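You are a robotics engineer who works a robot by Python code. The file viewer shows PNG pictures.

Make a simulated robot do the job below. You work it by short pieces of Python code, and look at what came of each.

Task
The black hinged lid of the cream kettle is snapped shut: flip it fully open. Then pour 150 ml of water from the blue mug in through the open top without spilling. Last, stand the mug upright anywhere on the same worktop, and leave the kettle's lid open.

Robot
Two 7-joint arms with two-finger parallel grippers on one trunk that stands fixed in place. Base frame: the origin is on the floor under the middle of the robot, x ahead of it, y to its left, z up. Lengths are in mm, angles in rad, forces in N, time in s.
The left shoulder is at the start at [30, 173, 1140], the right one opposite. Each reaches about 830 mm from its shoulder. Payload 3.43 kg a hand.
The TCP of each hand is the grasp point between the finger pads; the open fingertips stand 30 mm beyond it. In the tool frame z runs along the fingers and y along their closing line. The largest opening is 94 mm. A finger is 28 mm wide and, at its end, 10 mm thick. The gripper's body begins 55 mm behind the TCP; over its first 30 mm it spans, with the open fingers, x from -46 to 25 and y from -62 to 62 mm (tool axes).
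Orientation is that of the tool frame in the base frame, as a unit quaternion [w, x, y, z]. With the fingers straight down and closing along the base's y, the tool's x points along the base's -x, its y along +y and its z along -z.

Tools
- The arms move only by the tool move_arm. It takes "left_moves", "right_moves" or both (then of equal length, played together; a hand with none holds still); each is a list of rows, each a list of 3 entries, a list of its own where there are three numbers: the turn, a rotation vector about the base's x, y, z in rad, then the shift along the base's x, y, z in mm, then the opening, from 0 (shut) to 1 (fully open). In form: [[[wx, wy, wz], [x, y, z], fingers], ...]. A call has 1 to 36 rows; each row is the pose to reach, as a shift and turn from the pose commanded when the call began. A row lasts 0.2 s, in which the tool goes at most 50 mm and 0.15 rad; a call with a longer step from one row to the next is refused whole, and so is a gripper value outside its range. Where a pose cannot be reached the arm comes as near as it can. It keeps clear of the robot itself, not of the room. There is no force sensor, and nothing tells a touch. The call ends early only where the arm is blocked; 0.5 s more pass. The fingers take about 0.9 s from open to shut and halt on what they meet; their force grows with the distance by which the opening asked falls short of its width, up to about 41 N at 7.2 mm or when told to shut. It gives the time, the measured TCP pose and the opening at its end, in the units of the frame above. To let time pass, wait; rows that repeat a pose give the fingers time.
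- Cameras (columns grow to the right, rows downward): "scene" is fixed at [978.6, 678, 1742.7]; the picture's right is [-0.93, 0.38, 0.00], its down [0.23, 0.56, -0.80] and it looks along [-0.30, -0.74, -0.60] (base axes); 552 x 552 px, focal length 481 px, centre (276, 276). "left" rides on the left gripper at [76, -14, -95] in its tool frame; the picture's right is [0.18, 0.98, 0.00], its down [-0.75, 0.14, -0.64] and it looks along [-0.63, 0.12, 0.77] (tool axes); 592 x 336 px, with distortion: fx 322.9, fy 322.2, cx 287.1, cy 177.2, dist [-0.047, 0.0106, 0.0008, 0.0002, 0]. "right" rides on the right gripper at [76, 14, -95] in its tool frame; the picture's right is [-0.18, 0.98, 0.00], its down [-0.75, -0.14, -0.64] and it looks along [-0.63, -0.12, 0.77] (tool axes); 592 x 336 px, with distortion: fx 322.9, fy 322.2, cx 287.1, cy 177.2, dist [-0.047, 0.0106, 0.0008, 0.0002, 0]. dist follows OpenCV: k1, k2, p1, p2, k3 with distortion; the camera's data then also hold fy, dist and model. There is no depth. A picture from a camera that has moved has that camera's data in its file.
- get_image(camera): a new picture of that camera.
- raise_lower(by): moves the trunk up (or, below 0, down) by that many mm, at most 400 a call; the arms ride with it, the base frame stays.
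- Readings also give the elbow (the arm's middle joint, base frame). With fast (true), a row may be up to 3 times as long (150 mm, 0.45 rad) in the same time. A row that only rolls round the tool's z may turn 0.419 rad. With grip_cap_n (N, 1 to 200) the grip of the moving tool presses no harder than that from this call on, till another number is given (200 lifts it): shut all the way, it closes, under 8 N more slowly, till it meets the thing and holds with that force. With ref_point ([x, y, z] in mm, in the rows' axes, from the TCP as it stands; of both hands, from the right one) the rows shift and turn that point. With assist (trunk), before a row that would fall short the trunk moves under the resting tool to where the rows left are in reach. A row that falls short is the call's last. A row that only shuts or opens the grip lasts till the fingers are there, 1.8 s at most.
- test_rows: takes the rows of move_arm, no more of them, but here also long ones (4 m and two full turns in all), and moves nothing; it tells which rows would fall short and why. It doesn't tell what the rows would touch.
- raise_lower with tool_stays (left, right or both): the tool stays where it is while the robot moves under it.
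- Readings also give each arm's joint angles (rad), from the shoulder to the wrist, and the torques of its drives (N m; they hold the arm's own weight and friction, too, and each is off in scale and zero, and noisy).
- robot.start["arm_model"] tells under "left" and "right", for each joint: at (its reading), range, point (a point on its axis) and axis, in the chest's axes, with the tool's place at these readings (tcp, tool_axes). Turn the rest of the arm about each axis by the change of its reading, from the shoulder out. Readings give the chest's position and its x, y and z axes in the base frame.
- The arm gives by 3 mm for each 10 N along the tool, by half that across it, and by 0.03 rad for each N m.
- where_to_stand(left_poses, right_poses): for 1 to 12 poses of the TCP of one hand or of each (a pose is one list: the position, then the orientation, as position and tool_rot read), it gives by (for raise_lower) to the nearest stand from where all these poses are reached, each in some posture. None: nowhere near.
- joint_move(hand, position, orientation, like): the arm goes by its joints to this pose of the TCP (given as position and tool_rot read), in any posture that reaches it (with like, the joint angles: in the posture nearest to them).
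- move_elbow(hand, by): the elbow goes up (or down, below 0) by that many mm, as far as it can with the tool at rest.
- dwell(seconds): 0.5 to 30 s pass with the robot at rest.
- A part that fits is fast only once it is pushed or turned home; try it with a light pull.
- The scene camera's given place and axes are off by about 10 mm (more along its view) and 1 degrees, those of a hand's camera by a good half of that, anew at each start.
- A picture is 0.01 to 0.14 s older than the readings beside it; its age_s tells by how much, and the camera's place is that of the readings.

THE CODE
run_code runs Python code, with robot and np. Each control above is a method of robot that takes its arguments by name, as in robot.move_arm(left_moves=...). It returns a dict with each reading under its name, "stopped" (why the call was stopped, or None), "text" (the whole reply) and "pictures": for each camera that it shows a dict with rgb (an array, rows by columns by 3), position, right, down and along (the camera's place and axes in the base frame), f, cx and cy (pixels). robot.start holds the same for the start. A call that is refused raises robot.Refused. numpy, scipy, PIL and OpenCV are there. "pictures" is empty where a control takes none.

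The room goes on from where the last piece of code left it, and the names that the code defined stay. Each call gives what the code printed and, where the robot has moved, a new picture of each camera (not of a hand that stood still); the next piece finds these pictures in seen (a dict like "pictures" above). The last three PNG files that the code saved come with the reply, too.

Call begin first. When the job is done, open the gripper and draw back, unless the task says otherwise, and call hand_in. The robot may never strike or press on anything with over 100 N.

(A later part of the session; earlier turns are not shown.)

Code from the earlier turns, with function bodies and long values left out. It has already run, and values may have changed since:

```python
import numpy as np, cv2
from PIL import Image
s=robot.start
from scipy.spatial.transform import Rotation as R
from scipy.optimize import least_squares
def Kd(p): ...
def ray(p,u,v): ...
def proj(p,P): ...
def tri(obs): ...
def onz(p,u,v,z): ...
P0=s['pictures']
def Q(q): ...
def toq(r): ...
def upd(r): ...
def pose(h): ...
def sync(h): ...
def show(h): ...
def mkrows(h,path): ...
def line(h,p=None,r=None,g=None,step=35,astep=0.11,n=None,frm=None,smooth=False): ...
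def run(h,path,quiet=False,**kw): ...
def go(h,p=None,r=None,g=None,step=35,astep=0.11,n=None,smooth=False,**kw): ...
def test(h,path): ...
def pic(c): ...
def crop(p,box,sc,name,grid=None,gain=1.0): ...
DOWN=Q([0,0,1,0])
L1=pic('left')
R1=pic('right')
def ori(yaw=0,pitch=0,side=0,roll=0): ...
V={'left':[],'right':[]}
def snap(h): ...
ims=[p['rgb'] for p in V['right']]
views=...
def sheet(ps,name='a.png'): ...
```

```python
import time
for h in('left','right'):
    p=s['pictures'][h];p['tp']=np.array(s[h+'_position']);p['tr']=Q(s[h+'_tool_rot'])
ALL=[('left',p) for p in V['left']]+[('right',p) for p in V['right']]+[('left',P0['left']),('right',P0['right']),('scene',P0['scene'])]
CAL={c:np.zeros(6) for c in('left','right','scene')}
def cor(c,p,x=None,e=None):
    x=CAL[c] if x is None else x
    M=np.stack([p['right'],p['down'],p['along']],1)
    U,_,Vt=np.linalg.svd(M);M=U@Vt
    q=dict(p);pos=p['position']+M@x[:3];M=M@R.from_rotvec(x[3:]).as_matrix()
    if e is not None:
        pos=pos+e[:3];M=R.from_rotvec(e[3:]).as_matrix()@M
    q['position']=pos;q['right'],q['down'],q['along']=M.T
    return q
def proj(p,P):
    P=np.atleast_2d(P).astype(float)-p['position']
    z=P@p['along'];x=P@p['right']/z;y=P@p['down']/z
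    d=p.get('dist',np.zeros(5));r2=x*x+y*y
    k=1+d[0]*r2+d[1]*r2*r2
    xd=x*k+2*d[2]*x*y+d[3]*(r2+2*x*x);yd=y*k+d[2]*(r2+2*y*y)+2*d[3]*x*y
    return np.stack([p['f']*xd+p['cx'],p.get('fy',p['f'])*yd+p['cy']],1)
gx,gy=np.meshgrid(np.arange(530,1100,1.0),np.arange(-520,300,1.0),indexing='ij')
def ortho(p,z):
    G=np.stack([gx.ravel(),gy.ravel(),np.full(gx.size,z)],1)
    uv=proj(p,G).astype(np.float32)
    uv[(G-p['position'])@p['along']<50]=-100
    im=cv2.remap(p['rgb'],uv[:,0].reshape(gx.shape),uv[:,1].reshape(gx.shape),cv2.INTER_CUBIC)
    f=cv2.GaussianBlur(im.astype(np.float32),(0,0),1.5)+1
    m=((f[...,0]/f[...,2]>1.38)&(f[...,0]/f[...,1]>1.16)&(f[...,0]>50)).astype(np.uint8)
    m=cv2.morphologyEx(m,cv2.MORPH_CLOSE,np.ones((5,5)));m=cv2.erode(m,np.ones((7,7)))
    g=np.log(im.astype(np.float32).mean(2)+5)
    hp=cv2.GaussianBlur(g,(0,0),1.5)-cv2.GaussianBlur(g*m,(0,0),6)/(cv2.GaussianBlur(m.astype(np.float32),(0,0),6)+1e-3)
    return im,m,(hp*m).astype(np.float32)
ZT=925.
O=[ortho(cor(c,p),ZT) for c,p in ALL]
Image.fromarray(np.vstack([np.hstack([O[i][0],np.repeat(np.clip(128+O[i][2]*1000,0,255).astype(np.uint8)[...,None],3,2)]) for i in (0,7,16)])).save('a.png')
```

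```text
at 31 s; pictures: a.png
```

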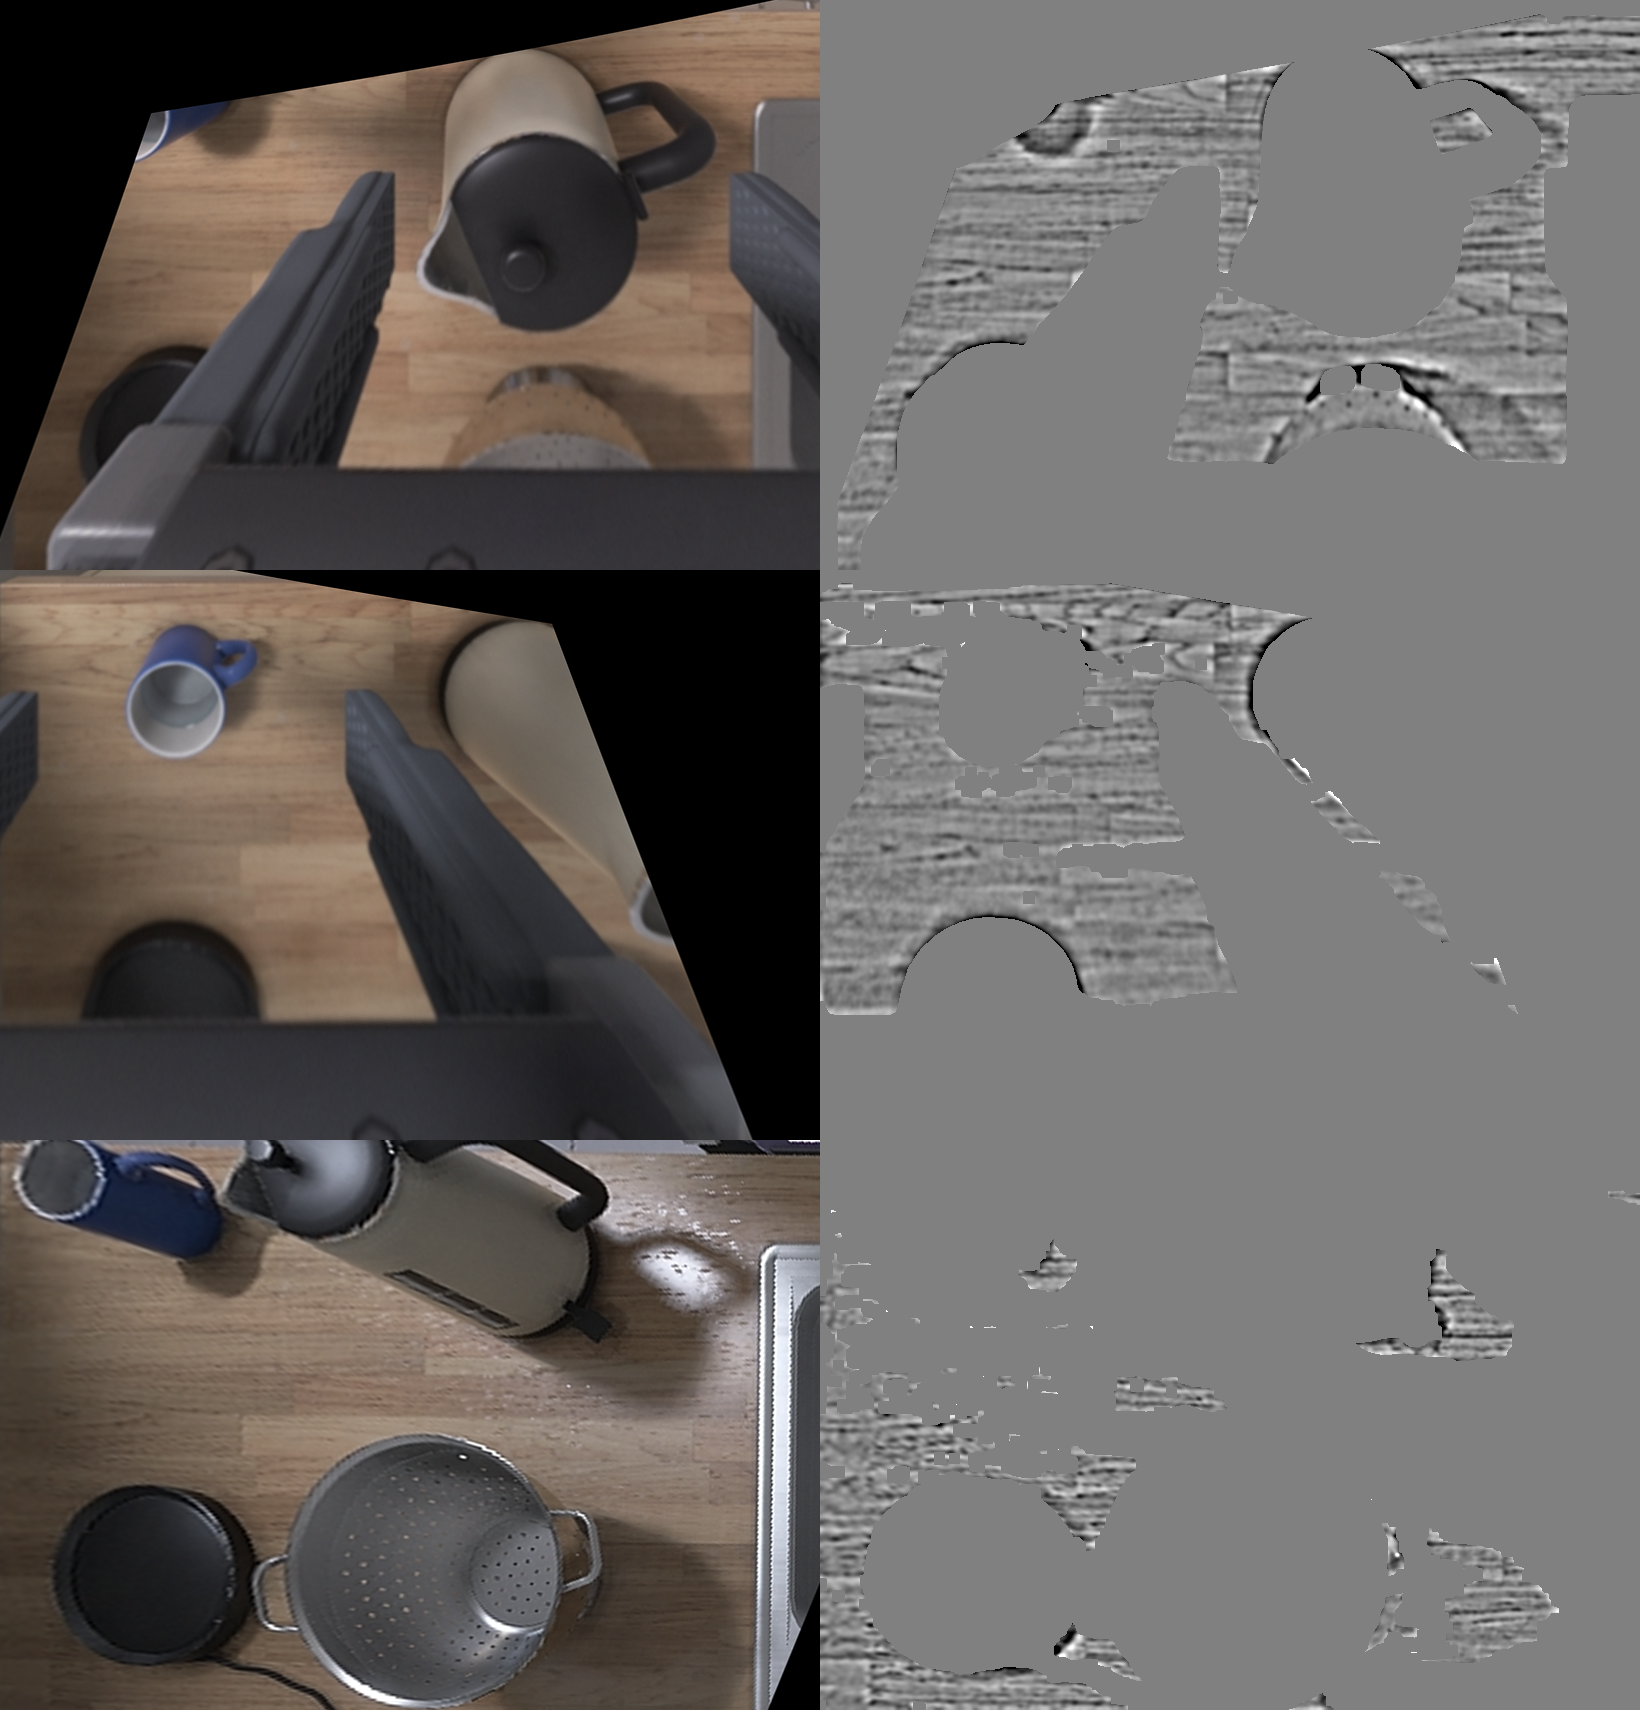

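```python
def ortho(p,z,c):
    G=np.stack([gx.ravel(),gy.ravel(),np.full(gx.size,z)],1)
    uv=proj(p,G).astype(np.float32)
    uv[(G-p['position'])@p['along']<50]=-100
    im=cv2.remap(p['rgb'],uv[:,0].reshape(gx.shape),uv[:,1].reshape(gx.shape),cv2.INTER_CUBIC)
    f=cv2.GaussianBlur(im.astype(np.float32),(0,0),1.5)+1
    a,b={'left':(1.38,1.16),'right':(1.3,1.12),'scene':(1.2,1.09)}[c]
    m=((f[...,0]/f[...,2]>a)&(f[...,0]/f[...,1]>b)&(f[...,0]>50)&(gx>548)).astype(np.uint8)
    m[(gx-960)**2+(gy+20)**2<120**2]=0
    m=cv2.morphologyEx(m,cv2.MORPH_CLOSE,np.ones((5,5)));m=cv2.erode(m,np.ones((9,9)))
    g=np.log(im.astype(np.float32).mean(2)+5)
    hp=cv2.GaussianBlur(g,(0,0),1.5)-cv2.GaussianBlur(g*m,(0,0),6)/(cv2.GaussianBlur(m.astype(np.float32),(0,0),6)+1e-3)
    return im,m,(np.clip(hp,-.08,.08)*m).astype(np.float32)
def match(cams,O,z,S=18,W=22):
    M=[]
    for i in range(len(O)):
      for j in range(i+1,len(O)):
        a,b=[],[]
        both=cv2.erode(O[i][1]&O[j][1],np.ones((2*W+1,2*W+1)))
        for r in range(W+S,gx.shape[0]-W-S,20):
          for c in range(W+S,gx.shape[1]-W-S,20):
            if not both[r,c]: continue
            T=O[i][2][r-W:r+W+1,c-W:c+W+1];I=O[j][2][r-W-S:r+W+S+1,c-W-S:c+W+S+1]
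            C=cv2.matchTemplate(I,T,cv2.TM_CCOEFF_NORMED)
            y,x=np.unravel_index(C.argmax(),C.shape)
            if C[y,x]<0.72 or min(y,x)<1 or max(y,x)>2*S-1: continue
            cy=2*C[y,x]-C[y-1,x]-C[y+1,x];cx=2*C[y,x]-C[y,x-1]-C[y,x+1]
            if cx<0.012: continue
            dy=(C[y+1,x]-C[y-1,x])/(2*cy);dx=(C[y,x+1]-C[y,x-1])/(2*cx)
            A=np.array([gx[r,c],gy[r,c],z]);a.append(A);b.append(A+[y+dy-S,x+dx-S,0])
        if len(a)>2: M.append((i,j,norm(cams[i],np.array(a)),norm(cams[j],np.array(b))))
    return M
def norm(p,P):
    P=P-p['position'];z=P@p['along'];return np.stack([P@p['right']/z,P@p['down']/z,np.ones(len(P))],1)
def back(p,n,z):
    d=n@np.stack([p['right'],p['down'],p['along']]);return p['position']+d*((z-p['position'][2])/d[:,2])[:,None]
N=len(ALL);names=['left','right','scene']
X=np.zeros(19+6*N);X[18]=925
def cams_of(X): return [cor(c,p,X[6*names.index(c):6*names.index(c)+6],X[19+6*k:25+6*k]) for k,(c,p) in enumerate(ALL)]
def resid(X,M):
    cs=cams_of(X)
    r=[((back(cs[i],a,X[18])-back(cs[j],b,X[18]))[:,:2]/[1.0,2.0]).ravel() for i,j,a,b in M]
    r=np.concatenate(r);r=np.sign(r)*np.sqrt(np.log1p(r*r))*0.7
    pr=[X[:18]/np.array([4,4,4,.007,.007,.007]*2+[8,8,12,.015,.015,.015]),X[19:]/np.tile([.6,.6,.6,.002,.002,.002],N)]
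    return np.concatenate([r]+pr)
t0=time.time()
for it,S in enumerate((20,8)):
    cs=cams_of(X);O=[ortho(p,X[18],c) for p,(c,_) in zip(cs,ALL)]
    M=match(cs,O,X[18],S)
    sol=least_squares(resid,X,args=(M,),x_scale='jac',max_nfev=25);X=sol.x
    print(len(M),sum(len(m[2]) for m in M),np.median(abs(sol.fun)),X[:18].reshape(3,6),X[18],time.time()-t0)
print(np.sqrt(np.diag(np.linalg.inv(sol.jac.T@sol.jac)))[:19])
print(X[19:].reshape(-1,6)*[1,1,1,1e3,1e3,1e3])
```

```text
121 3501 0.07036332182674052 [[ -3.744   5.255  -1.434   0.002   0.     -0.003]
 [ -4.845   0.442   0.175  -0.001   0.004   0.005]
 [ -0.744   2.509 -13.512  -0.005  -0.01   -0.008]] 910.6161683716672 8.380921125411987
131 4464 0.059507040706624395 [[ -3.961   5.856  -1.748   0.002   0.     -0.003]
 [ -4.861   0.634   0.001  -0.002   0.003   0.005]
 [ -0.939   2.609 -13.912  -0.005  -0.01   -0.009]] 910.8901638753201 14.148820161819458
[0.705 1.274 1.067 0.001 0.002 0.002 0.619 1.13  1.133 0.001 0.002 0.002 2.724 2.19  2.477 0.002 0.003 0.003 1.465]
[[ 0.084 -0.014  0.637 -0.043 -2.247  0.491]
 [-0.016 -0.073 -0.694 -0.68   2.382  1.557]
 [ 0.497  0.012 -0.266  0.835 -0.617 -0.558]
 [-0.284 -0.089  0.257 -0.332 -0.986  0.248]
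 [-0.076 -0.346  0.08  -0.854 -0.221 -1.235]
 [-0.401  0.432  0.01   1.134  0.628  0.944]
 [ 0.109 -0.114 -0.476 -1.446  0.598 -0.122]
 [ 0.142 -0.112  0.39  -0.376 -1.342 -0.492]
 [-0.082 -0.099 -0.386 -1.091  1.874 -0.237]
 [-0.503 -0.003 -0.029 -1.435  0.238  1.876]
 [-0.279 -0.08   0.121 -0.812  0.271  1.165]
 [-0.329  0.314  0.128  0.279 -1.617 -0.253]
 [ 0.03   0.229 -0.021  1.368  0.28  -0.514]
 [ 0.68  -0.083 -0.055  0.006  0.494 -0.292]
 [ 0.26  -0.142  0.355  0.098 -0.346 -0.551]
 [ 0.147  0.137 -0.06   2.069  1.121 -1.053]
 [ 0.019  0.032  0.009  0.082 -0.017  0.233]]
at 31 s; pictures: none, as the robot has not moved
```

```python
for k,c in enumerate(names): CAL[c]=X[6*k:6*k+6].copy()
ZT=X[18];CS=cams_of(X)
def view(p,box,sc,curves=(),pts=(),gain=1.0,gamma=1.0):
    x0,y0,x1,y1=box
    a=(np.clip(p['rgb'][y0:y1,x0:x1]/255.*gain,0,1)**gamma*255).astype(np.uint8)
    im=cv2.resize(a,None,fx=sc,fy=sc,interpolation=cv2.INTER_CUBIC)
    cols=[(255,0,0),(0,255,0),(255,255,0),(0,255,255),(255,0,255),(255,128,0)]
    for k,C in enumerate(curves):
        uv=(proj(p,C)-[x0,y0]+.5)*sc-.5
        for u in uv:
            if np.all(abs(u)<1e4): cv2.circle(im,tuple(int(v) for v in np.round(u)),1,cols[k%6],-1)
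    for P in pts:
        u=((proj(p,P)-[x0,y0]+.5)*sc-.5)[0];cv2.drawMarker(im,tuple(int(v) for v in np.round(u)),(255,0,0),cv2.MARKER_CROSS,12,1)
    return im
def seg(a,b,n=20): return np.linspace(a,b,n)
def fing(p,w):
    out=[]
    for sg in(-1,1):
        L=np.vstack([seg([14,sg*w/2,-30],[14,sg*w/2,30]),seg([14,sg*w/2,30],[-14,sg*w/2,30]),seg([-14,sg*w/2,30],[-14,sg*w/2,-30])])
        out.append(p['tr'].apply(L)+p['tp'])
    return out
pl=cor('left',V['left'][1]);pr=cor('right',V['right'][1])
Image.fromarray(np.vstack([view(pl,(0,0,592,336),2.5,fing(pl,94),gamma=.7),view(pr,(0,0,592,336),2.5,fing(pr,94),gamma=.7)])).save('a.png')
boxes=[(190,50,370,230),(190,50,370,230),(200,40,380,220),(190,50,370,230),(170,40,350,220),(190,40,370,220)]
ims=[view(CS[k],boxes[k],4,gamma=.6) for k in range(6)]
Image.fromarray(np.vstack([np.hstack(ims[:2]),np.hstack(ims[2:4])])).save('b.png')
Image.fromarray(np.hstack(ims[4:])).save('c.png')
```

```text
at 31 s; pictures: a.png, b.png, c.png
```

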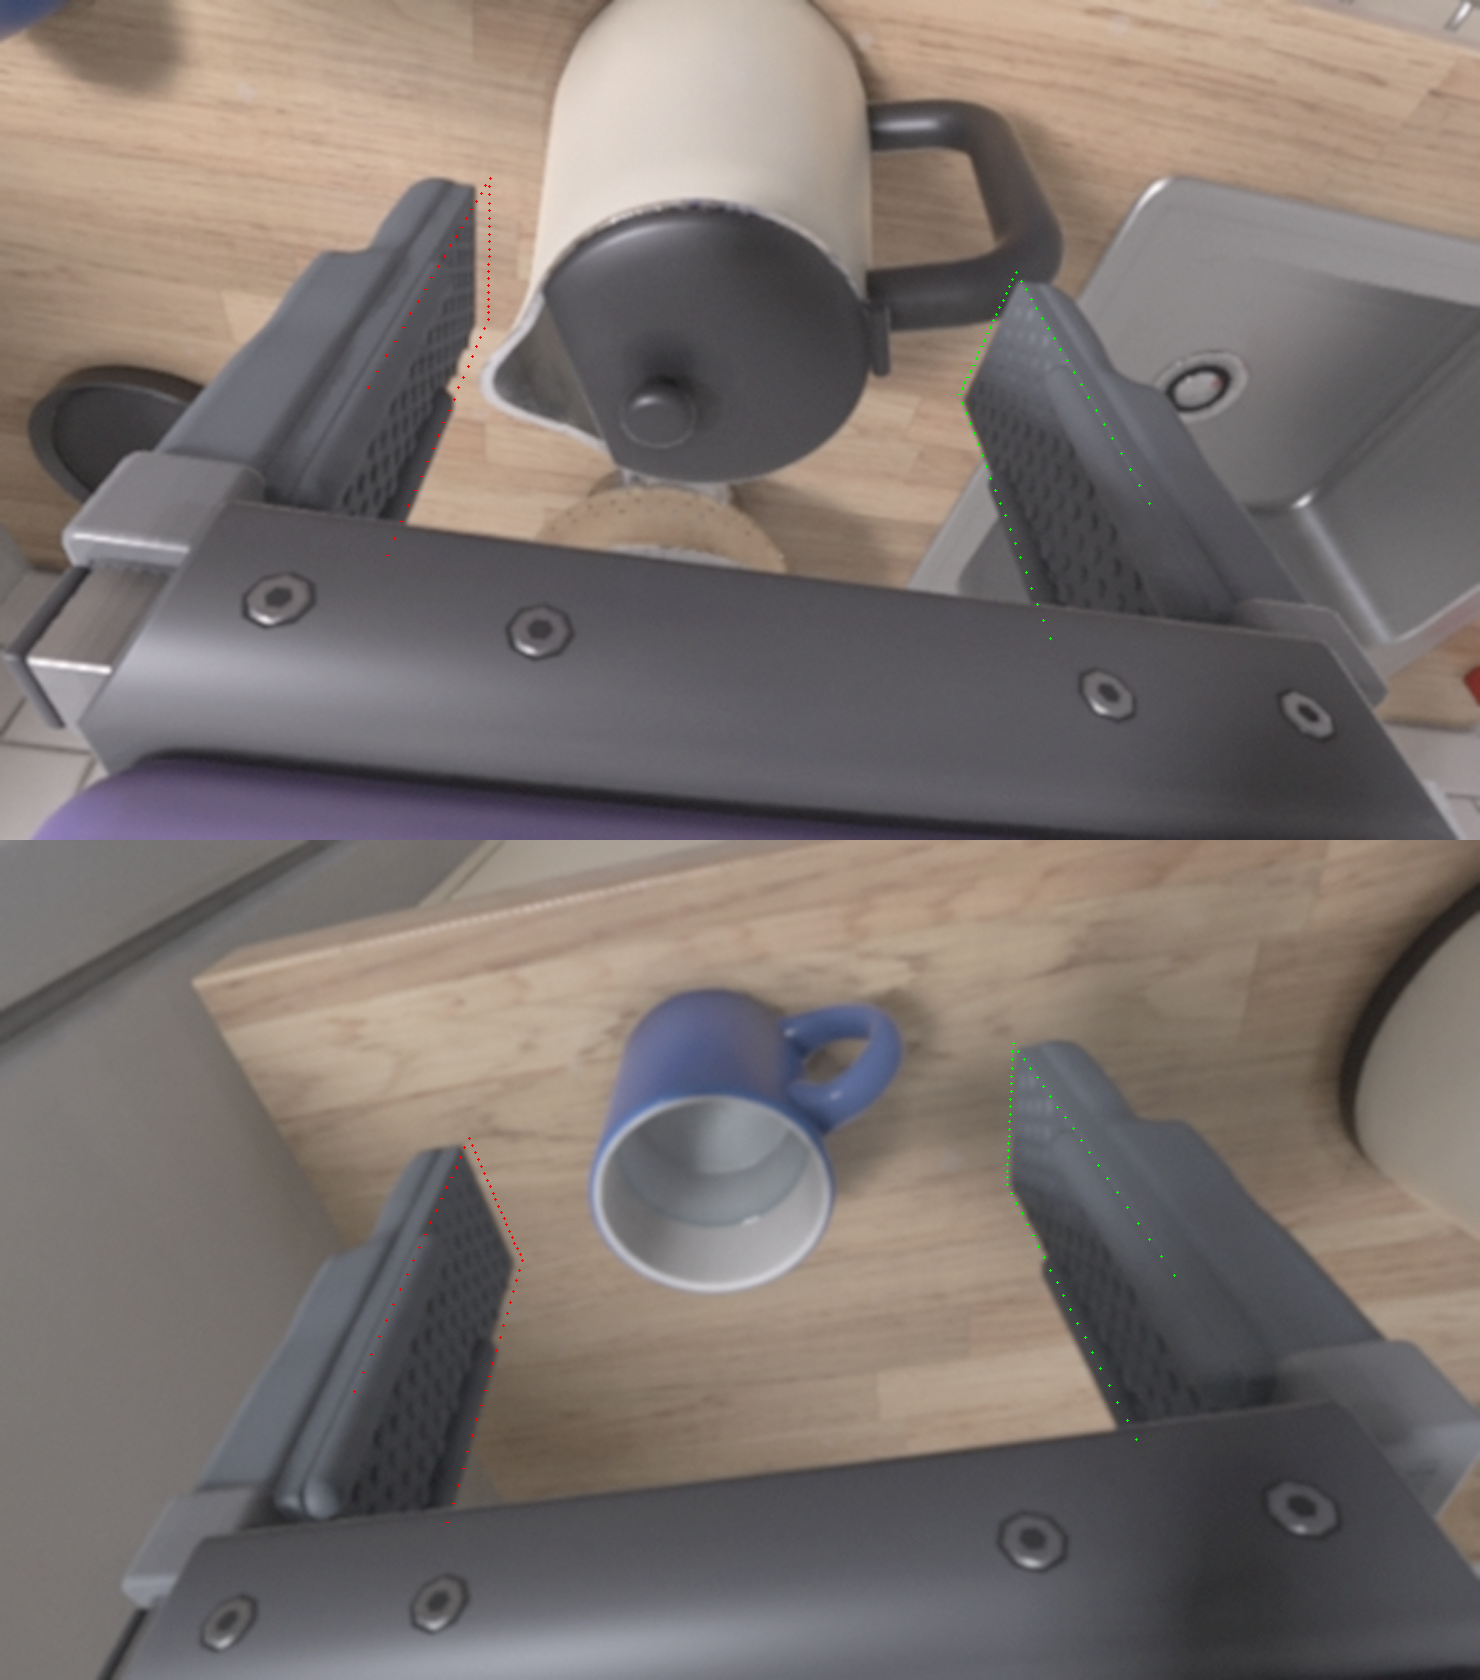

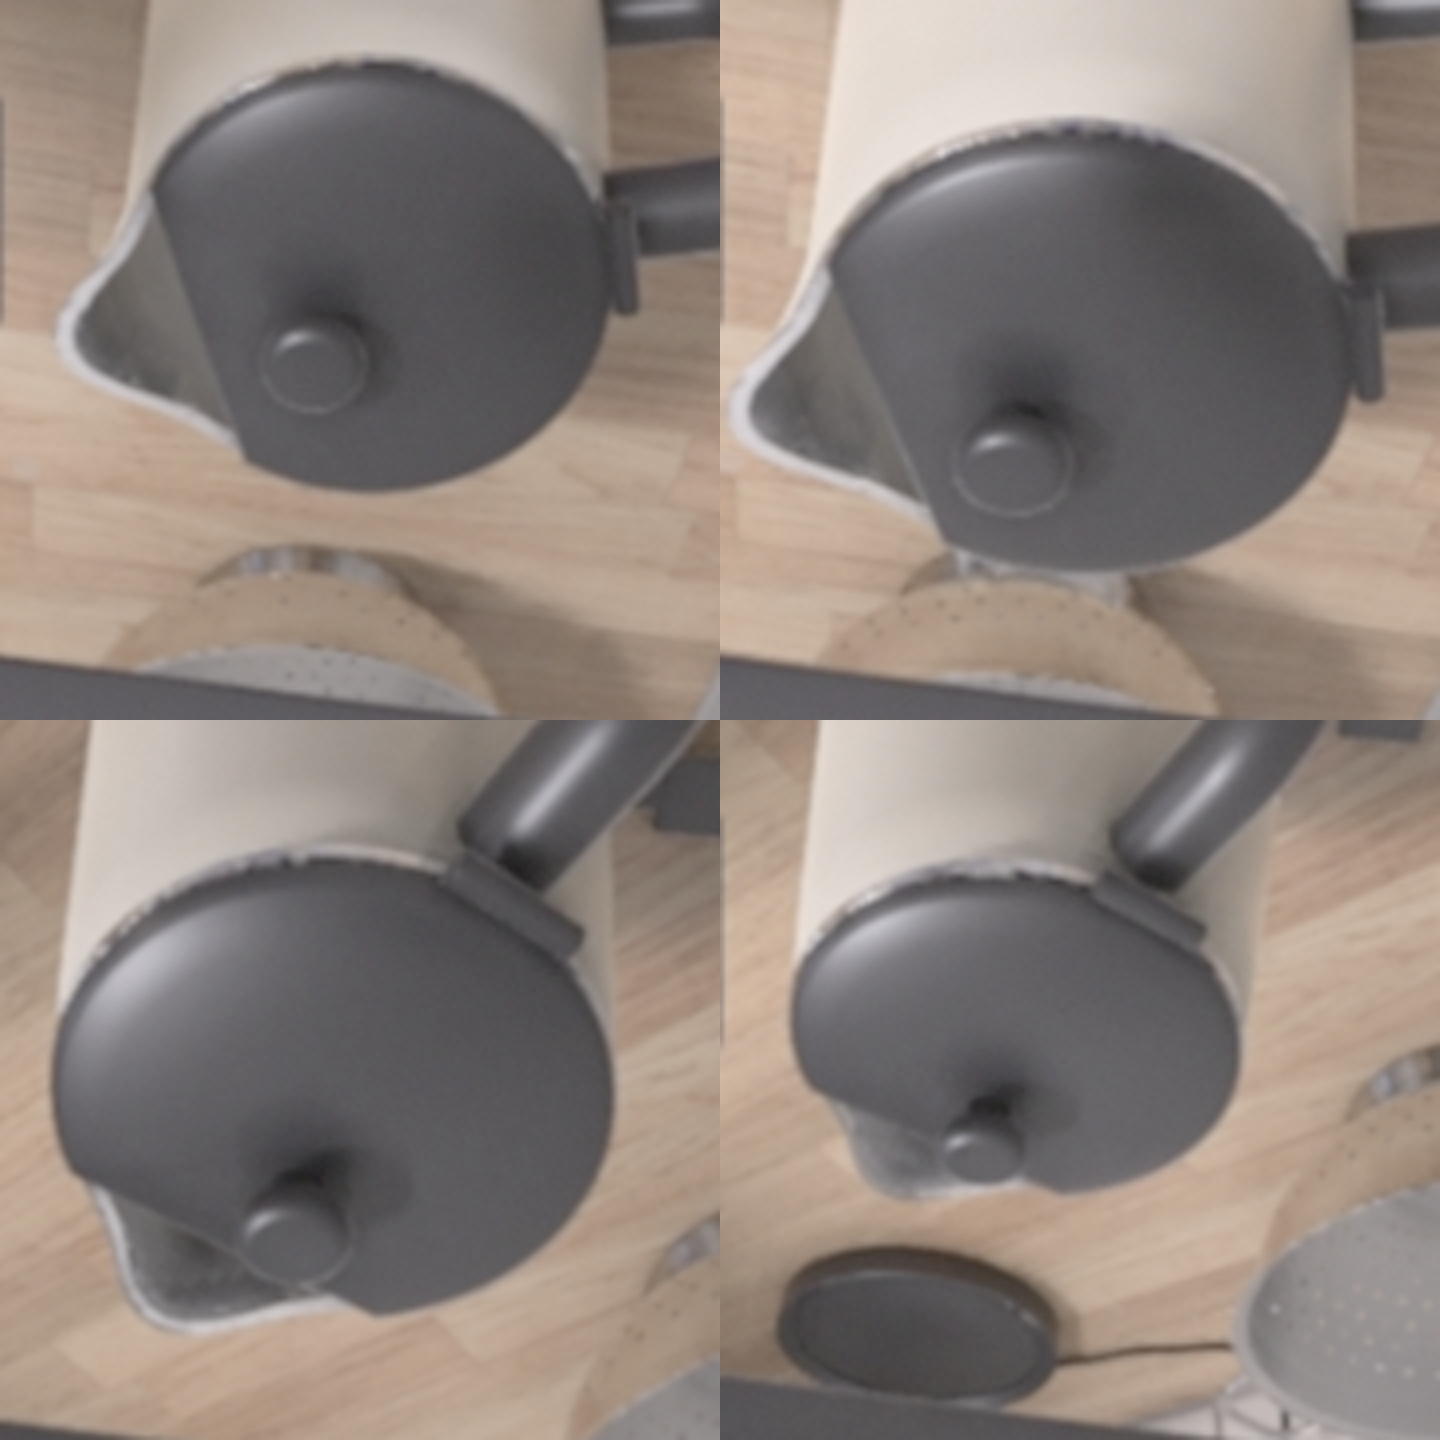

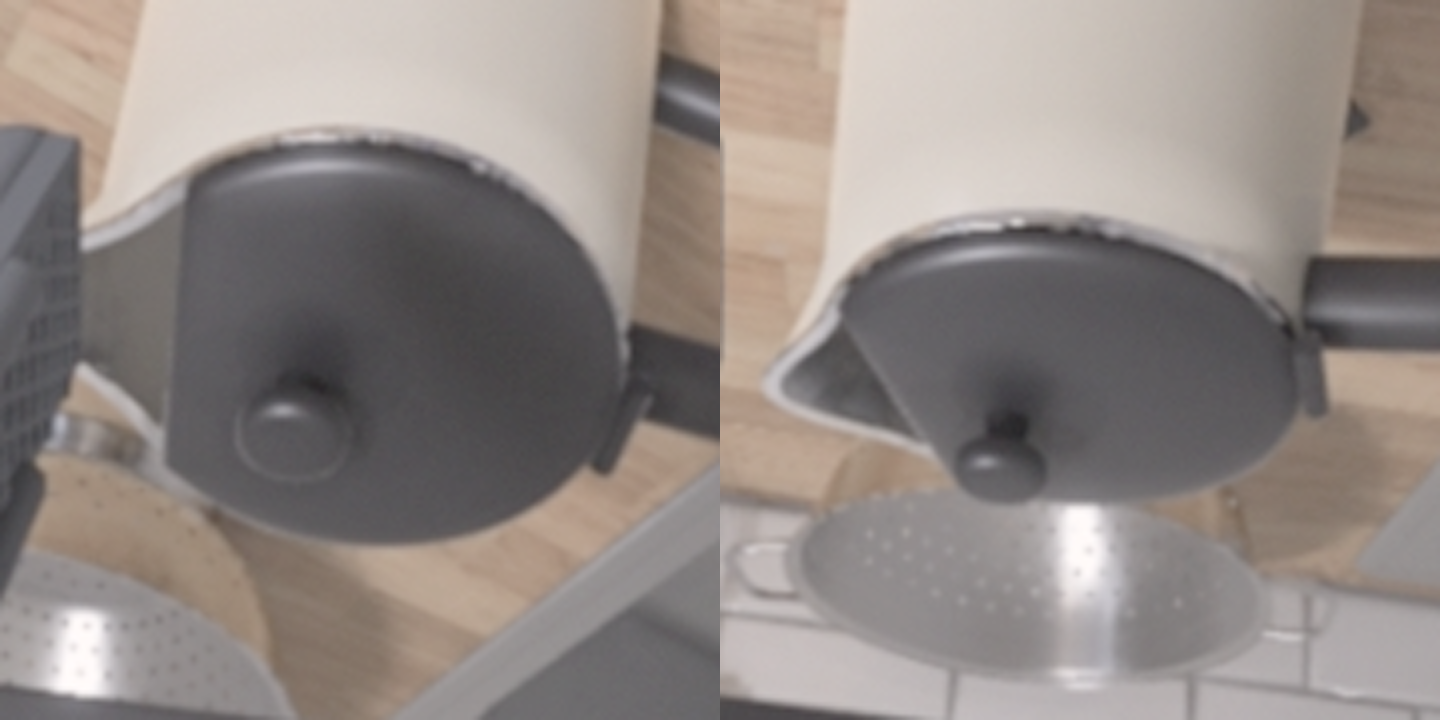

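```python
def ob(k,x,y):
    x%=720;y%=720
    return (CS[k],boxes[k][0]+(x+.5)/4-.5,boxes[k][1]+(y+.5)/4-.5)
KN=tri([ob(0,315,364),ob(1,1014,464),ob(2,298,1236),ob(3,985,1149),ob(4,295,432),ob(5,1001,468)]);print('knob',KN)
H1=tri([ob(0,622,208),ob(1,1366,290),ob(2,456,869),ob(3,1104,884),ob(4,638,386),ob(5,1306,338)]);print('h1',H1)
H2=tri([ob(0,627,311),ob(1,1372,398),ob(2,576,946),ob(3,1198,942),ob(4,603,470),ob(5,1318,412)]);print('h2',H2)
C1=tri([ob(0,153,190),ob(1,831,266),ob(2,75,1170),ob(3,812,1085),ob(4,188,185),ob(5,841,315)]);print('c1',C1)
C2=tri([ob(0,247,460),ob(1,945,542),ob(2,377,1316),ob(3,1062,1193),ob(4,168,465)]);print('c2',C2)
SP=tri([ob(0,60,338),ob(1,733,412),ob(2,160,1326),ob(5,767,388)]);print('spout',SP)
def circ(c,r,n=90,a0=0,a1=360):
    a=np.radians(np.linspace(a0,a1,n));return np.array(c)+r*np.stack([np.cos(a),np.sin(a),0*a],1)
pts=[ob(0,*q) for q in[(370,491),(500,455),(585,365),(610,270),(590,185),(520,112),(380,62),(250,95)]]+[ob(1,*q) for q in[(1090,571),(1250,528),(1335,430),(1310,240),(1090,130),(930,165)]]+[ob(2,*q) for q in[(53,1080),(615,1090),(540,1245),(300,865),(130,930)]]+[ob(4,*q) for q in[(380,545),(560,480),(600,270),(340,140)]]+[ob(5,*q) for q in[(1080,503),(1250,450),(1050,228),(900,256),(1230,280)]]
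f=lambda x:[np.hypot(*(onz(*o,x[2])[:2]-x[:2]))-x[3] for o in pts]
so=least_squares(f,[660,0,1110,55]);LID=so.x;print('lid',LID,np.std(so.fun))
ims=[]
for k in (7,8,9,10,12,13):
    c=proj(CS[k],[620,-332,1000])[0].astype(int);y0=max(0,c[1]-70)
    ims.append(view(CS[k],(c[0]-60,y0,c[0]+60,y0+130),5,gamma=.8));print(k,c[0]-60,y0)
Image.fromarray(np.vstack([np.hstack(ims[:3]),np.hstack(ims[3:])])).save('a.png')
```

```text
knob (array([ 667.558,  -11.03 , 1131.695]), [0.3, 0.5, 0.8, 0.1, 0.8, 1.1])
h1 (array([ 626.978,   52.731, 1109.153]), [1.1, 1.0, 1.1, 0.8, 0.3, 2.0])
h2 (array([ 651.744,   62.721, 1111.32 ]), [0.4, 0.7, 0.2, 0.3, 0.5, 0.7])
c1 (array([ 641.125,  -53.026, 1110.796]), [0.2, 0.4, 0.0, 0.7, 1.2, 1.2])
c2 (array([ 713.832,  -22.405, 1112.362]), [0.5, 0.5, 0.4, 0.7, 0.5])
spout (array([ 691.57 ,  -74.358, 1104.382]), [1.5, 1.0, 2.2, 0.6])
lid [ 662.951   -0.084 1108.463   59.375] 1.3273454270465292
7 226 37
8 231 61
9 204 62
10 232 32
12 154 0
13 234 56
at 31 s; pictures: a.png
```

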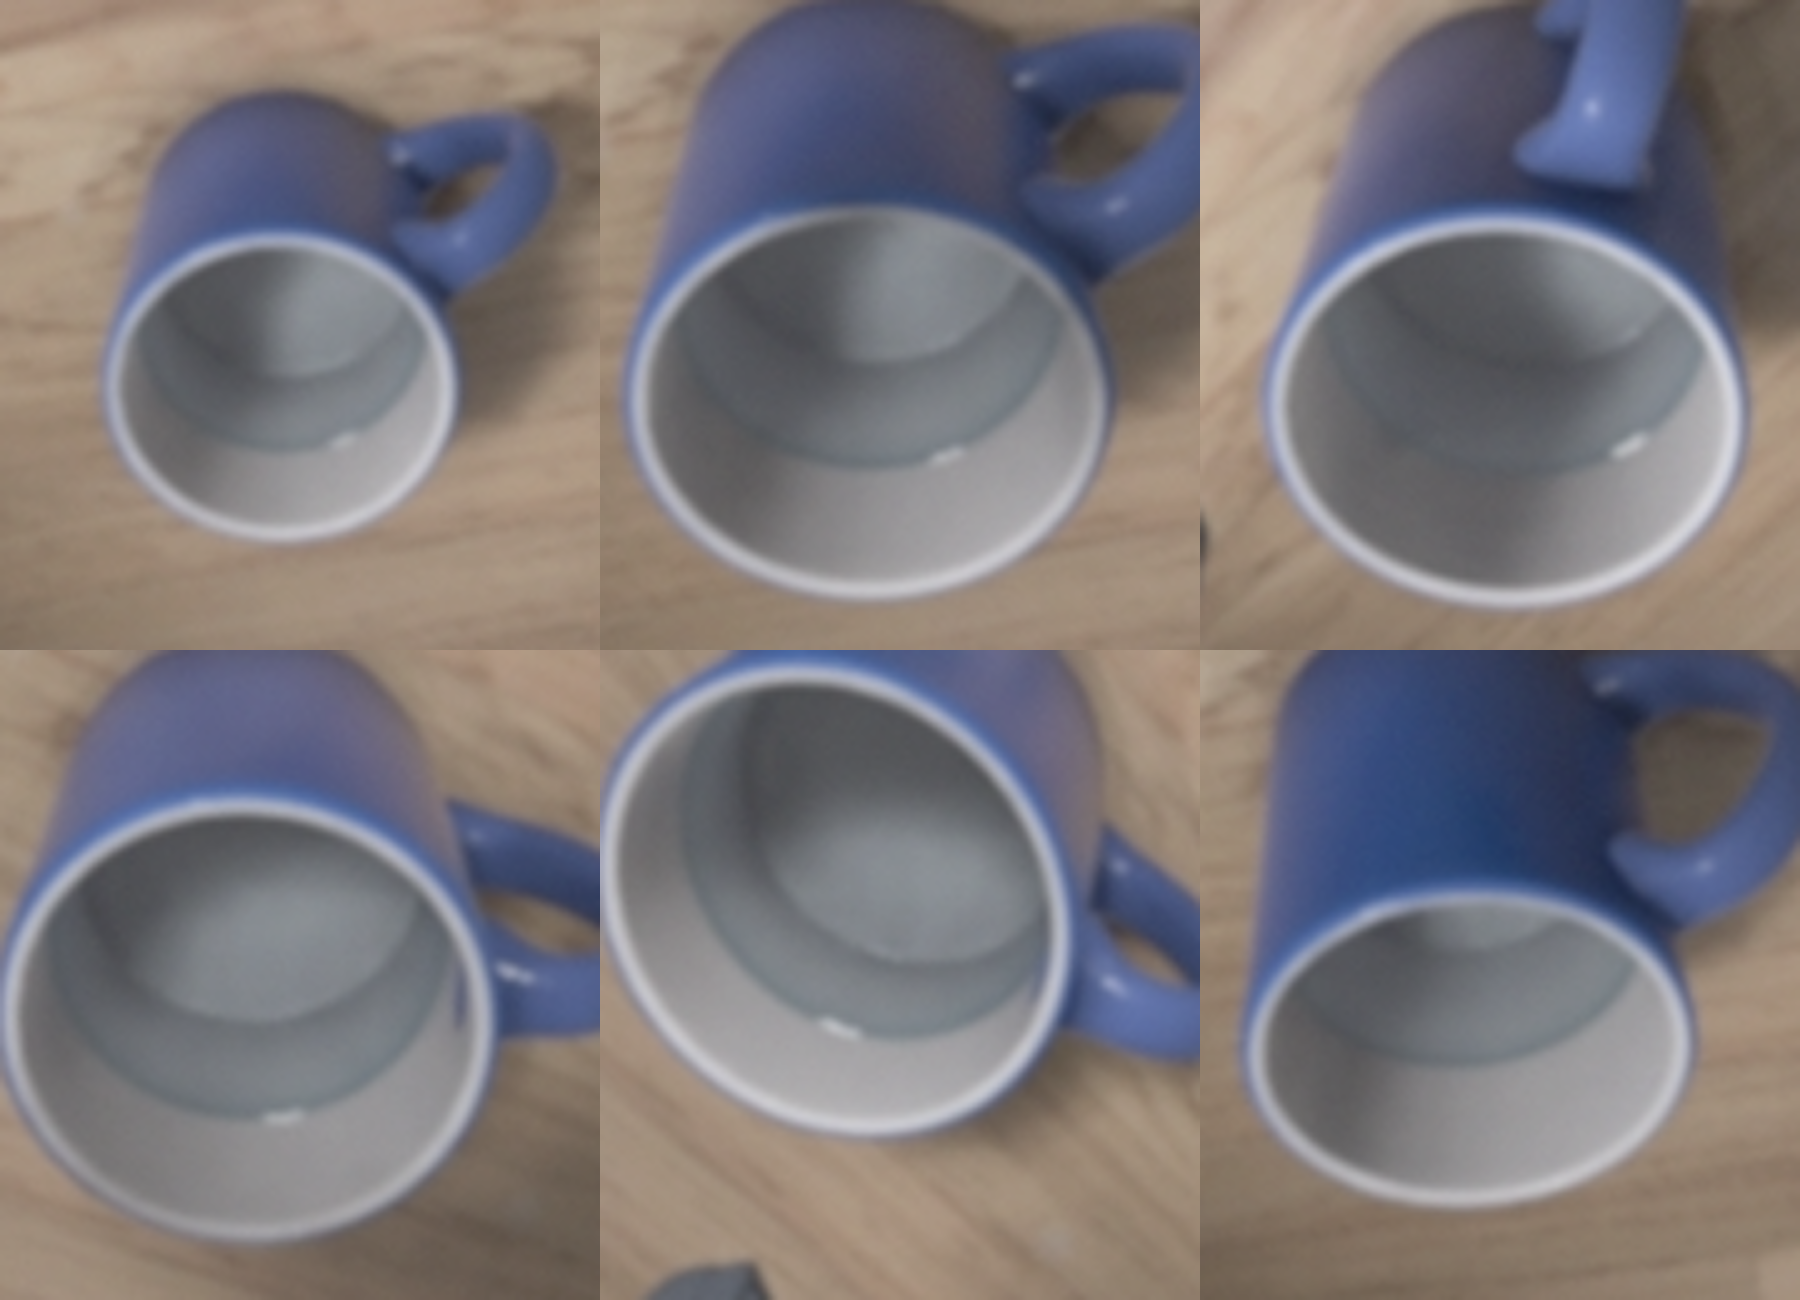

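```python
from scipy.ndimage import map_coordinates,gaussian_filter1d
org={7:(226,37),8:(231,61),9:(204,62),10:(232,32),12:(154,0),13:(234,56)}
def om(k,x,y):
    x%=600;y%=650
    return (CS[k],org[k][0]+(x+.5)/5-.5,org[k][1]+(y+.5)/5-.5)
def fitc(obs,x0,fixc=None):
    def f(x):
        c=x[:2] if fixc is None else fixc
        return [np.hypot(*(onz(*o,x[2])[:2]-c))-x[3] for o in obs]
    so=least_squares(f,x0);return so.x,np.std(so.fun)
rim=[om(7,*q) for q in[(280,238),(115,385),(280,533),(447,385)]]+[om(8,*q) for q in[(640,400),(870,590),(1100,400),(870,210)]]+[om(9,*q) for q in[(1277,400),(1510,598),(1735,410),(1500,224)]]+[om(10,*q) for q in[(12,1015),(250,1233),(484,1020),(245,805)]]+[om(12,*q) for q in[(800,675),(610,860),(865,1126),(1060,940)]]+[om(13,*q) for q in[(1258,1050),(1460,1197),(1685,1040),(1480,897)]]
RIM,e=fitc(rim,[620,-330,1005,38]);print(RIM,e)
def samp(p,P):
    uv=proj(p,P);g=p['rgb'].astype(float)
    return np.stack([map_coordinates(g[...,c],[uv[:,1],uv[:,0]],order=3,mode='nearest') for c in range(3)],1)
def refine_rim(ps,x):
    for it in range(2):
        obs=[]
        for p in ps:
            for a in np.radians(np.arange(0,360,10)):
                rr=np.arange(-3.5,3.5,.1)+x[3]
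                P=np.array(x[:3])+np.outer(rr,[np.cos(a),np.sin(a),0])
                v=samp(p,P)[:,1];i=v.argmax()
                if 8<i<len(rr)-8 and v[i]-max(v[0],v[-1])>12:
                    u=proj(p,P[i])[0]
                    if u[1]>2: obs.append((p,*u))
        x,e=fitc(obs,x)
    return x,e,len(obs)
RIM,e,n=refine_rim([CS[k] for k in range(7,14)],RIM);print(RIM,e,n)
wl=[om(7,*q) for q in[(160,385),(220,437),(280,452),(380,415),(420,355)]]+[om(8,*q) for q in[(700,370),(770,441),(865,469),(1000,420),(1055,340)]]+[om(9,*q) for q in[(1350,375),(1510,476),(1670,410),(1580,465)]]+[om(10,*q) for q in[(52,960),(120,1075),(240,1120),(380,1070),(440,980)]]+[om(12,*q) for q in[(683,820),(740,955),(900,1039),(990,1015),(700,730)]]+[om(13,*q) for q in[(1330,1015),(1450,1067),(1560,1040),(1620,990)]]
print('water',fitc(wl,[*RIM[:2],960,35]),fitc(wl,[*RIM[:2],960,35],RIM[:2]))
bt=[om(7,*q) for q in[(200,345),(285,378),(360,355)]]+[om(8,*q) for q in[(750,310),(870,364),(970,332),(1020,275)]]+[om(9,*q) for q in[(1530,368),(1630,340),(1420,325)]]+[om(10,*q) for q in[(130,975),(250,1023),(360,985),(410,920)]]+[om(12,*q) for q in[(760,850),(820,930),(920,964),(1000,945)]]+[om(13,*q) for q in[(1470,952),(1540,938)]]
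print('bottom',fitc(bt,[*RIM[:2],920,35]),fitc(bt,[*RIM[:2],920,35],RIM[:2]))
```

```text
[ 626.543 -339.109 1005.98    37.172] 0.31229063642971266
[ 626.446 -339.578 1005.985   37.025] 0.20538755759157895 245
water (array([ 627.264, -339.061,  971.827,   34.154]), np.float64(0.5252242516422285)) (array([  626.446, 10425.078,   972.507,    34.277]), np.float64(0.7020419049612449))
bottom (array([ 627.246, -338.273,  941.472,   30.445]), np.float64(0.5317253757961498)) (array([  626.446, 14795.291,   940.592,    31.494]), np.float64(0.9970456630517212))
at 31 s; pictures: none, as the robot has not moved
```

```python
def refr(o,zw,zb,n=1.333):
    c,d=ray(*o);P=c+d*(zw-c[2])/d[2]
    h=d[:2]/n;dz=-np.sqrt(1-h@h)
    return P[:2]+h*(zb-zw)/dz
for n in(1,1.333):
    so=least_squares(lambda x:[np.hypot(*(refr(o,972,x[2],n)-x[:2]))-x[3] for o in bt],[*RIM[:2],920,33]);print(n,so.x,np.std(so.fun))
for r_ in(33.5,34,34.5,35,35.5):
    so=least_squares(lambda x:[np.hypot(*(onz(*o,x[2])[:2]-x[:2]))-r_ for o in wl],[*RIM[:2],970]);
    s2=least_squares(lambda x:[np.hypot(*(onz(*o,x[0])[:2]-RIM[:2]))-r_ for o in wl],[970]);print(r_,so.x,np.std(so.fun),s2.x,np.std(s2.fun))
ims=[]
for k in (7,8,9,10,12,13):
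    x0,y0=org[k]
    ims.append(view(CS[k],(x0-5,max(0,y0-15),x0+125,max(0,y0-15)+140),4.5,[circ(RIM[:3],35,60),circ(RIM[:3],39,60),circ([*RIM[:2],972],34.5,60),circ([*RIM[:2],916],37.5,60)],gamma=.8))
Image.fromarray(np.vstack([np.hstack(ims[:3]),np.hstack(ims[3:])])).save('a.png')
Image.fromarray(view(CS[16],(235,235,295,295),14,[circ(RIM[:3],37,60),circ([*RIM[:2],972],34.5,60),circ([*RIM[:2],914],38,60)],gamma=.7)).save('b.png')
```

```text
1 [ 627.246 -338.273  941.472   30.445] 0.5317253757961697
1.333 [ 627.855 -338.505  921.844   32.108] 0.39408697978154034
33.5 [ 627.329 -339.043  972.906] 0.5790010238244641 [973.881] 0.7585090090907485
34 [ 627.281 -339.056  972.077] 0.5283214239548125 [972.996] 0.7094219211501026
34.5 [ 627.219 -339.069  971.269] 0.5405860829924115 [972.114] 0.7067904912566927
35 [ 627.141 -339.082  970.481] 0.6106622891767128 [971.233] 0.7501770385536881
35.5 [ 627.049 -339.094  969.713] 0.7207355346111913 [970.355] 0.8315977556159819
at 31 s; pictures: a.png, b.png
```

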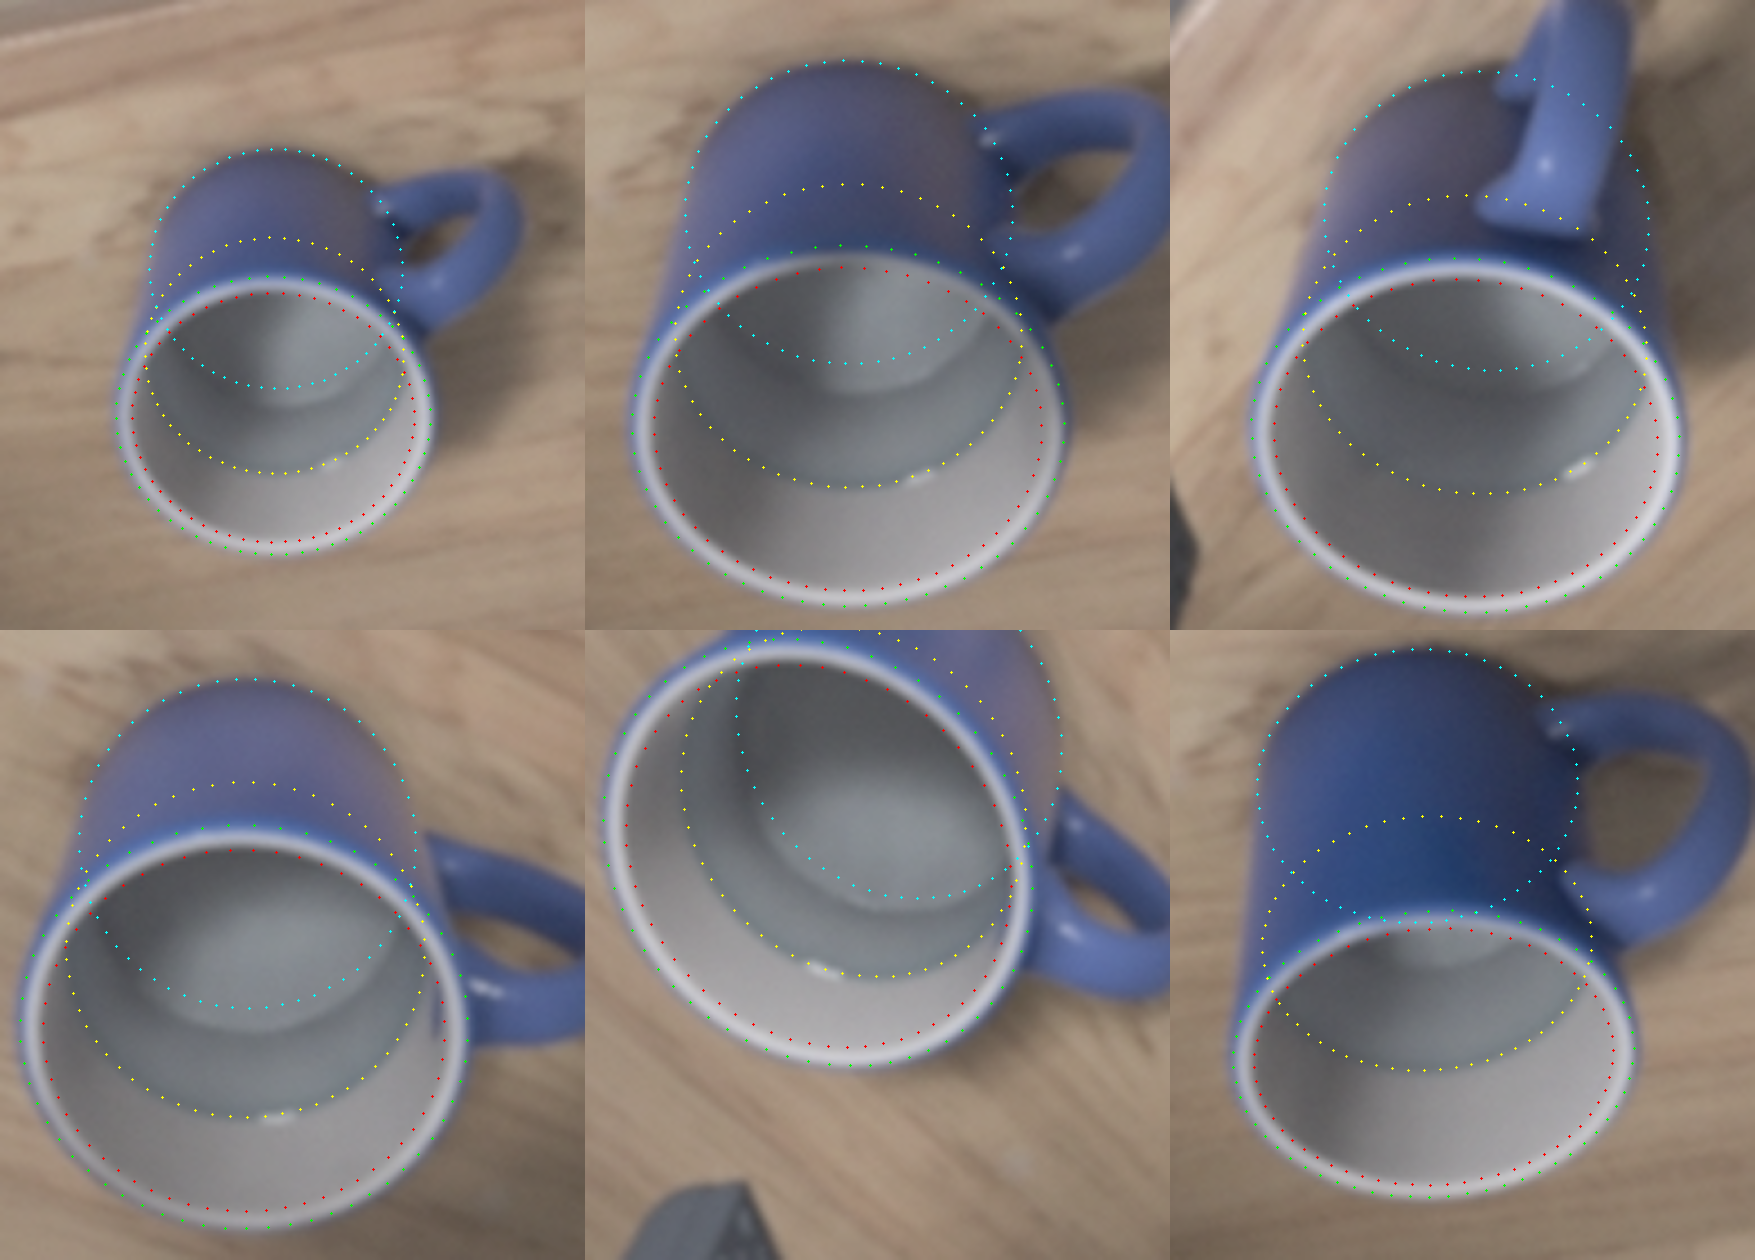

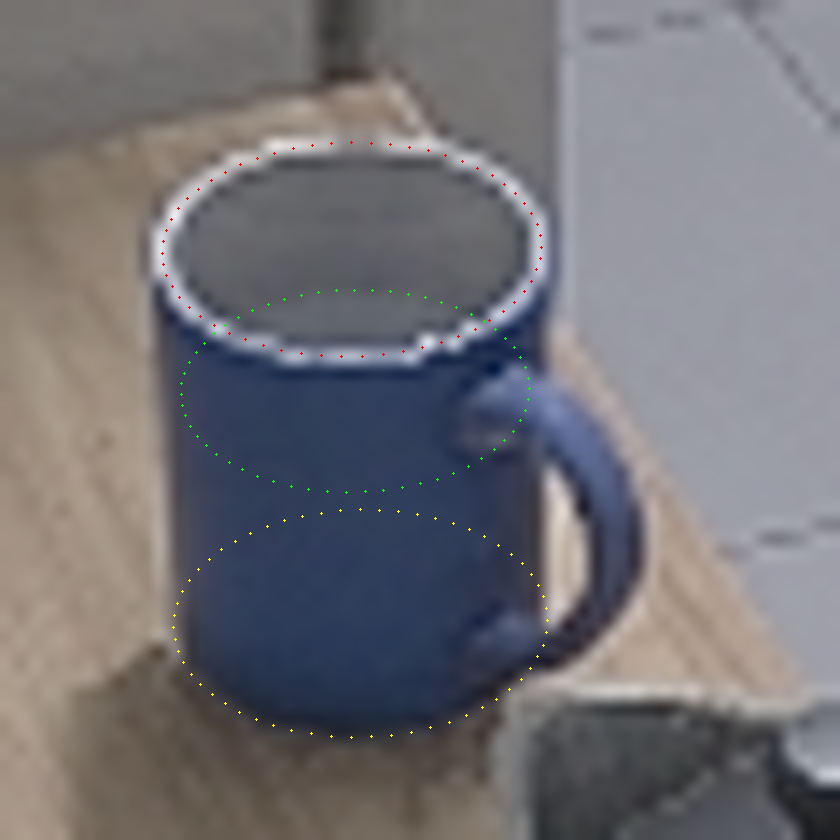

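```python
go('left',[470,230,1300],ori(-45,20))
A=np.array([*(C2[0]-C1[0])[:2],0]);A/=np.linalg.norm(A);print(A,np.degrees(np.arctan2(A[1],A[0])))
path=line('right',[480,-200,1180],ori(15,35));path+=line('right',[525,-70,1140],ori(15,50),frm=path[-1])
t=test('right',path)
if 'every row' in t['text']:
    run('right',path);p=cor('right',snap('right'))
    c=proj(p,KN[0])[0].astype(int)
    Image.fromarray(view(p,(c[0]-110,c[1]-50,c[0]+130,c[1]+60),6,pts=[KN[0],H1[0],H2[0],C1[0],SP[0]],gamma=.7)).save('a.png')
```

```text
left t 32.8 p [ 467.2  229.5 1301.7] err [-2.8 -0.5  1.7] rerr [-0.004  0.     0.003] w 93.9 q [0.218, 0.175, 0.22, 1.644, -0.147, 1.084, -0.777] elb [118.3, 292.3, 1528.7] tq [-4.11, -7.71, 3.48, -5.76, 0.26, -0.24, -0.07] chest [-0.1, 0.4, 1239.7] stop None
[0.922 0.388 0.   ] 22.838767594232024
every row is in reach
right t 35.2 p [ 525.6  -66.7 1139.2] err [ 0.6  3.3 -0.8] rerr [-0.006  0.001 -0.003] w 94.2 q [-0.457, 0.546, -0.288, 2.171, 0.26, -0.368, -0.426] elb [210.3, -185.7, 1507.7] tq [-4.1, -10.83, 1.43, -4.33, -0.15, -0.75, 0.03] chest [0.3, 0.0, 1239.8] stop None
at 35 s; pictures: scene, right, left, a.png
```

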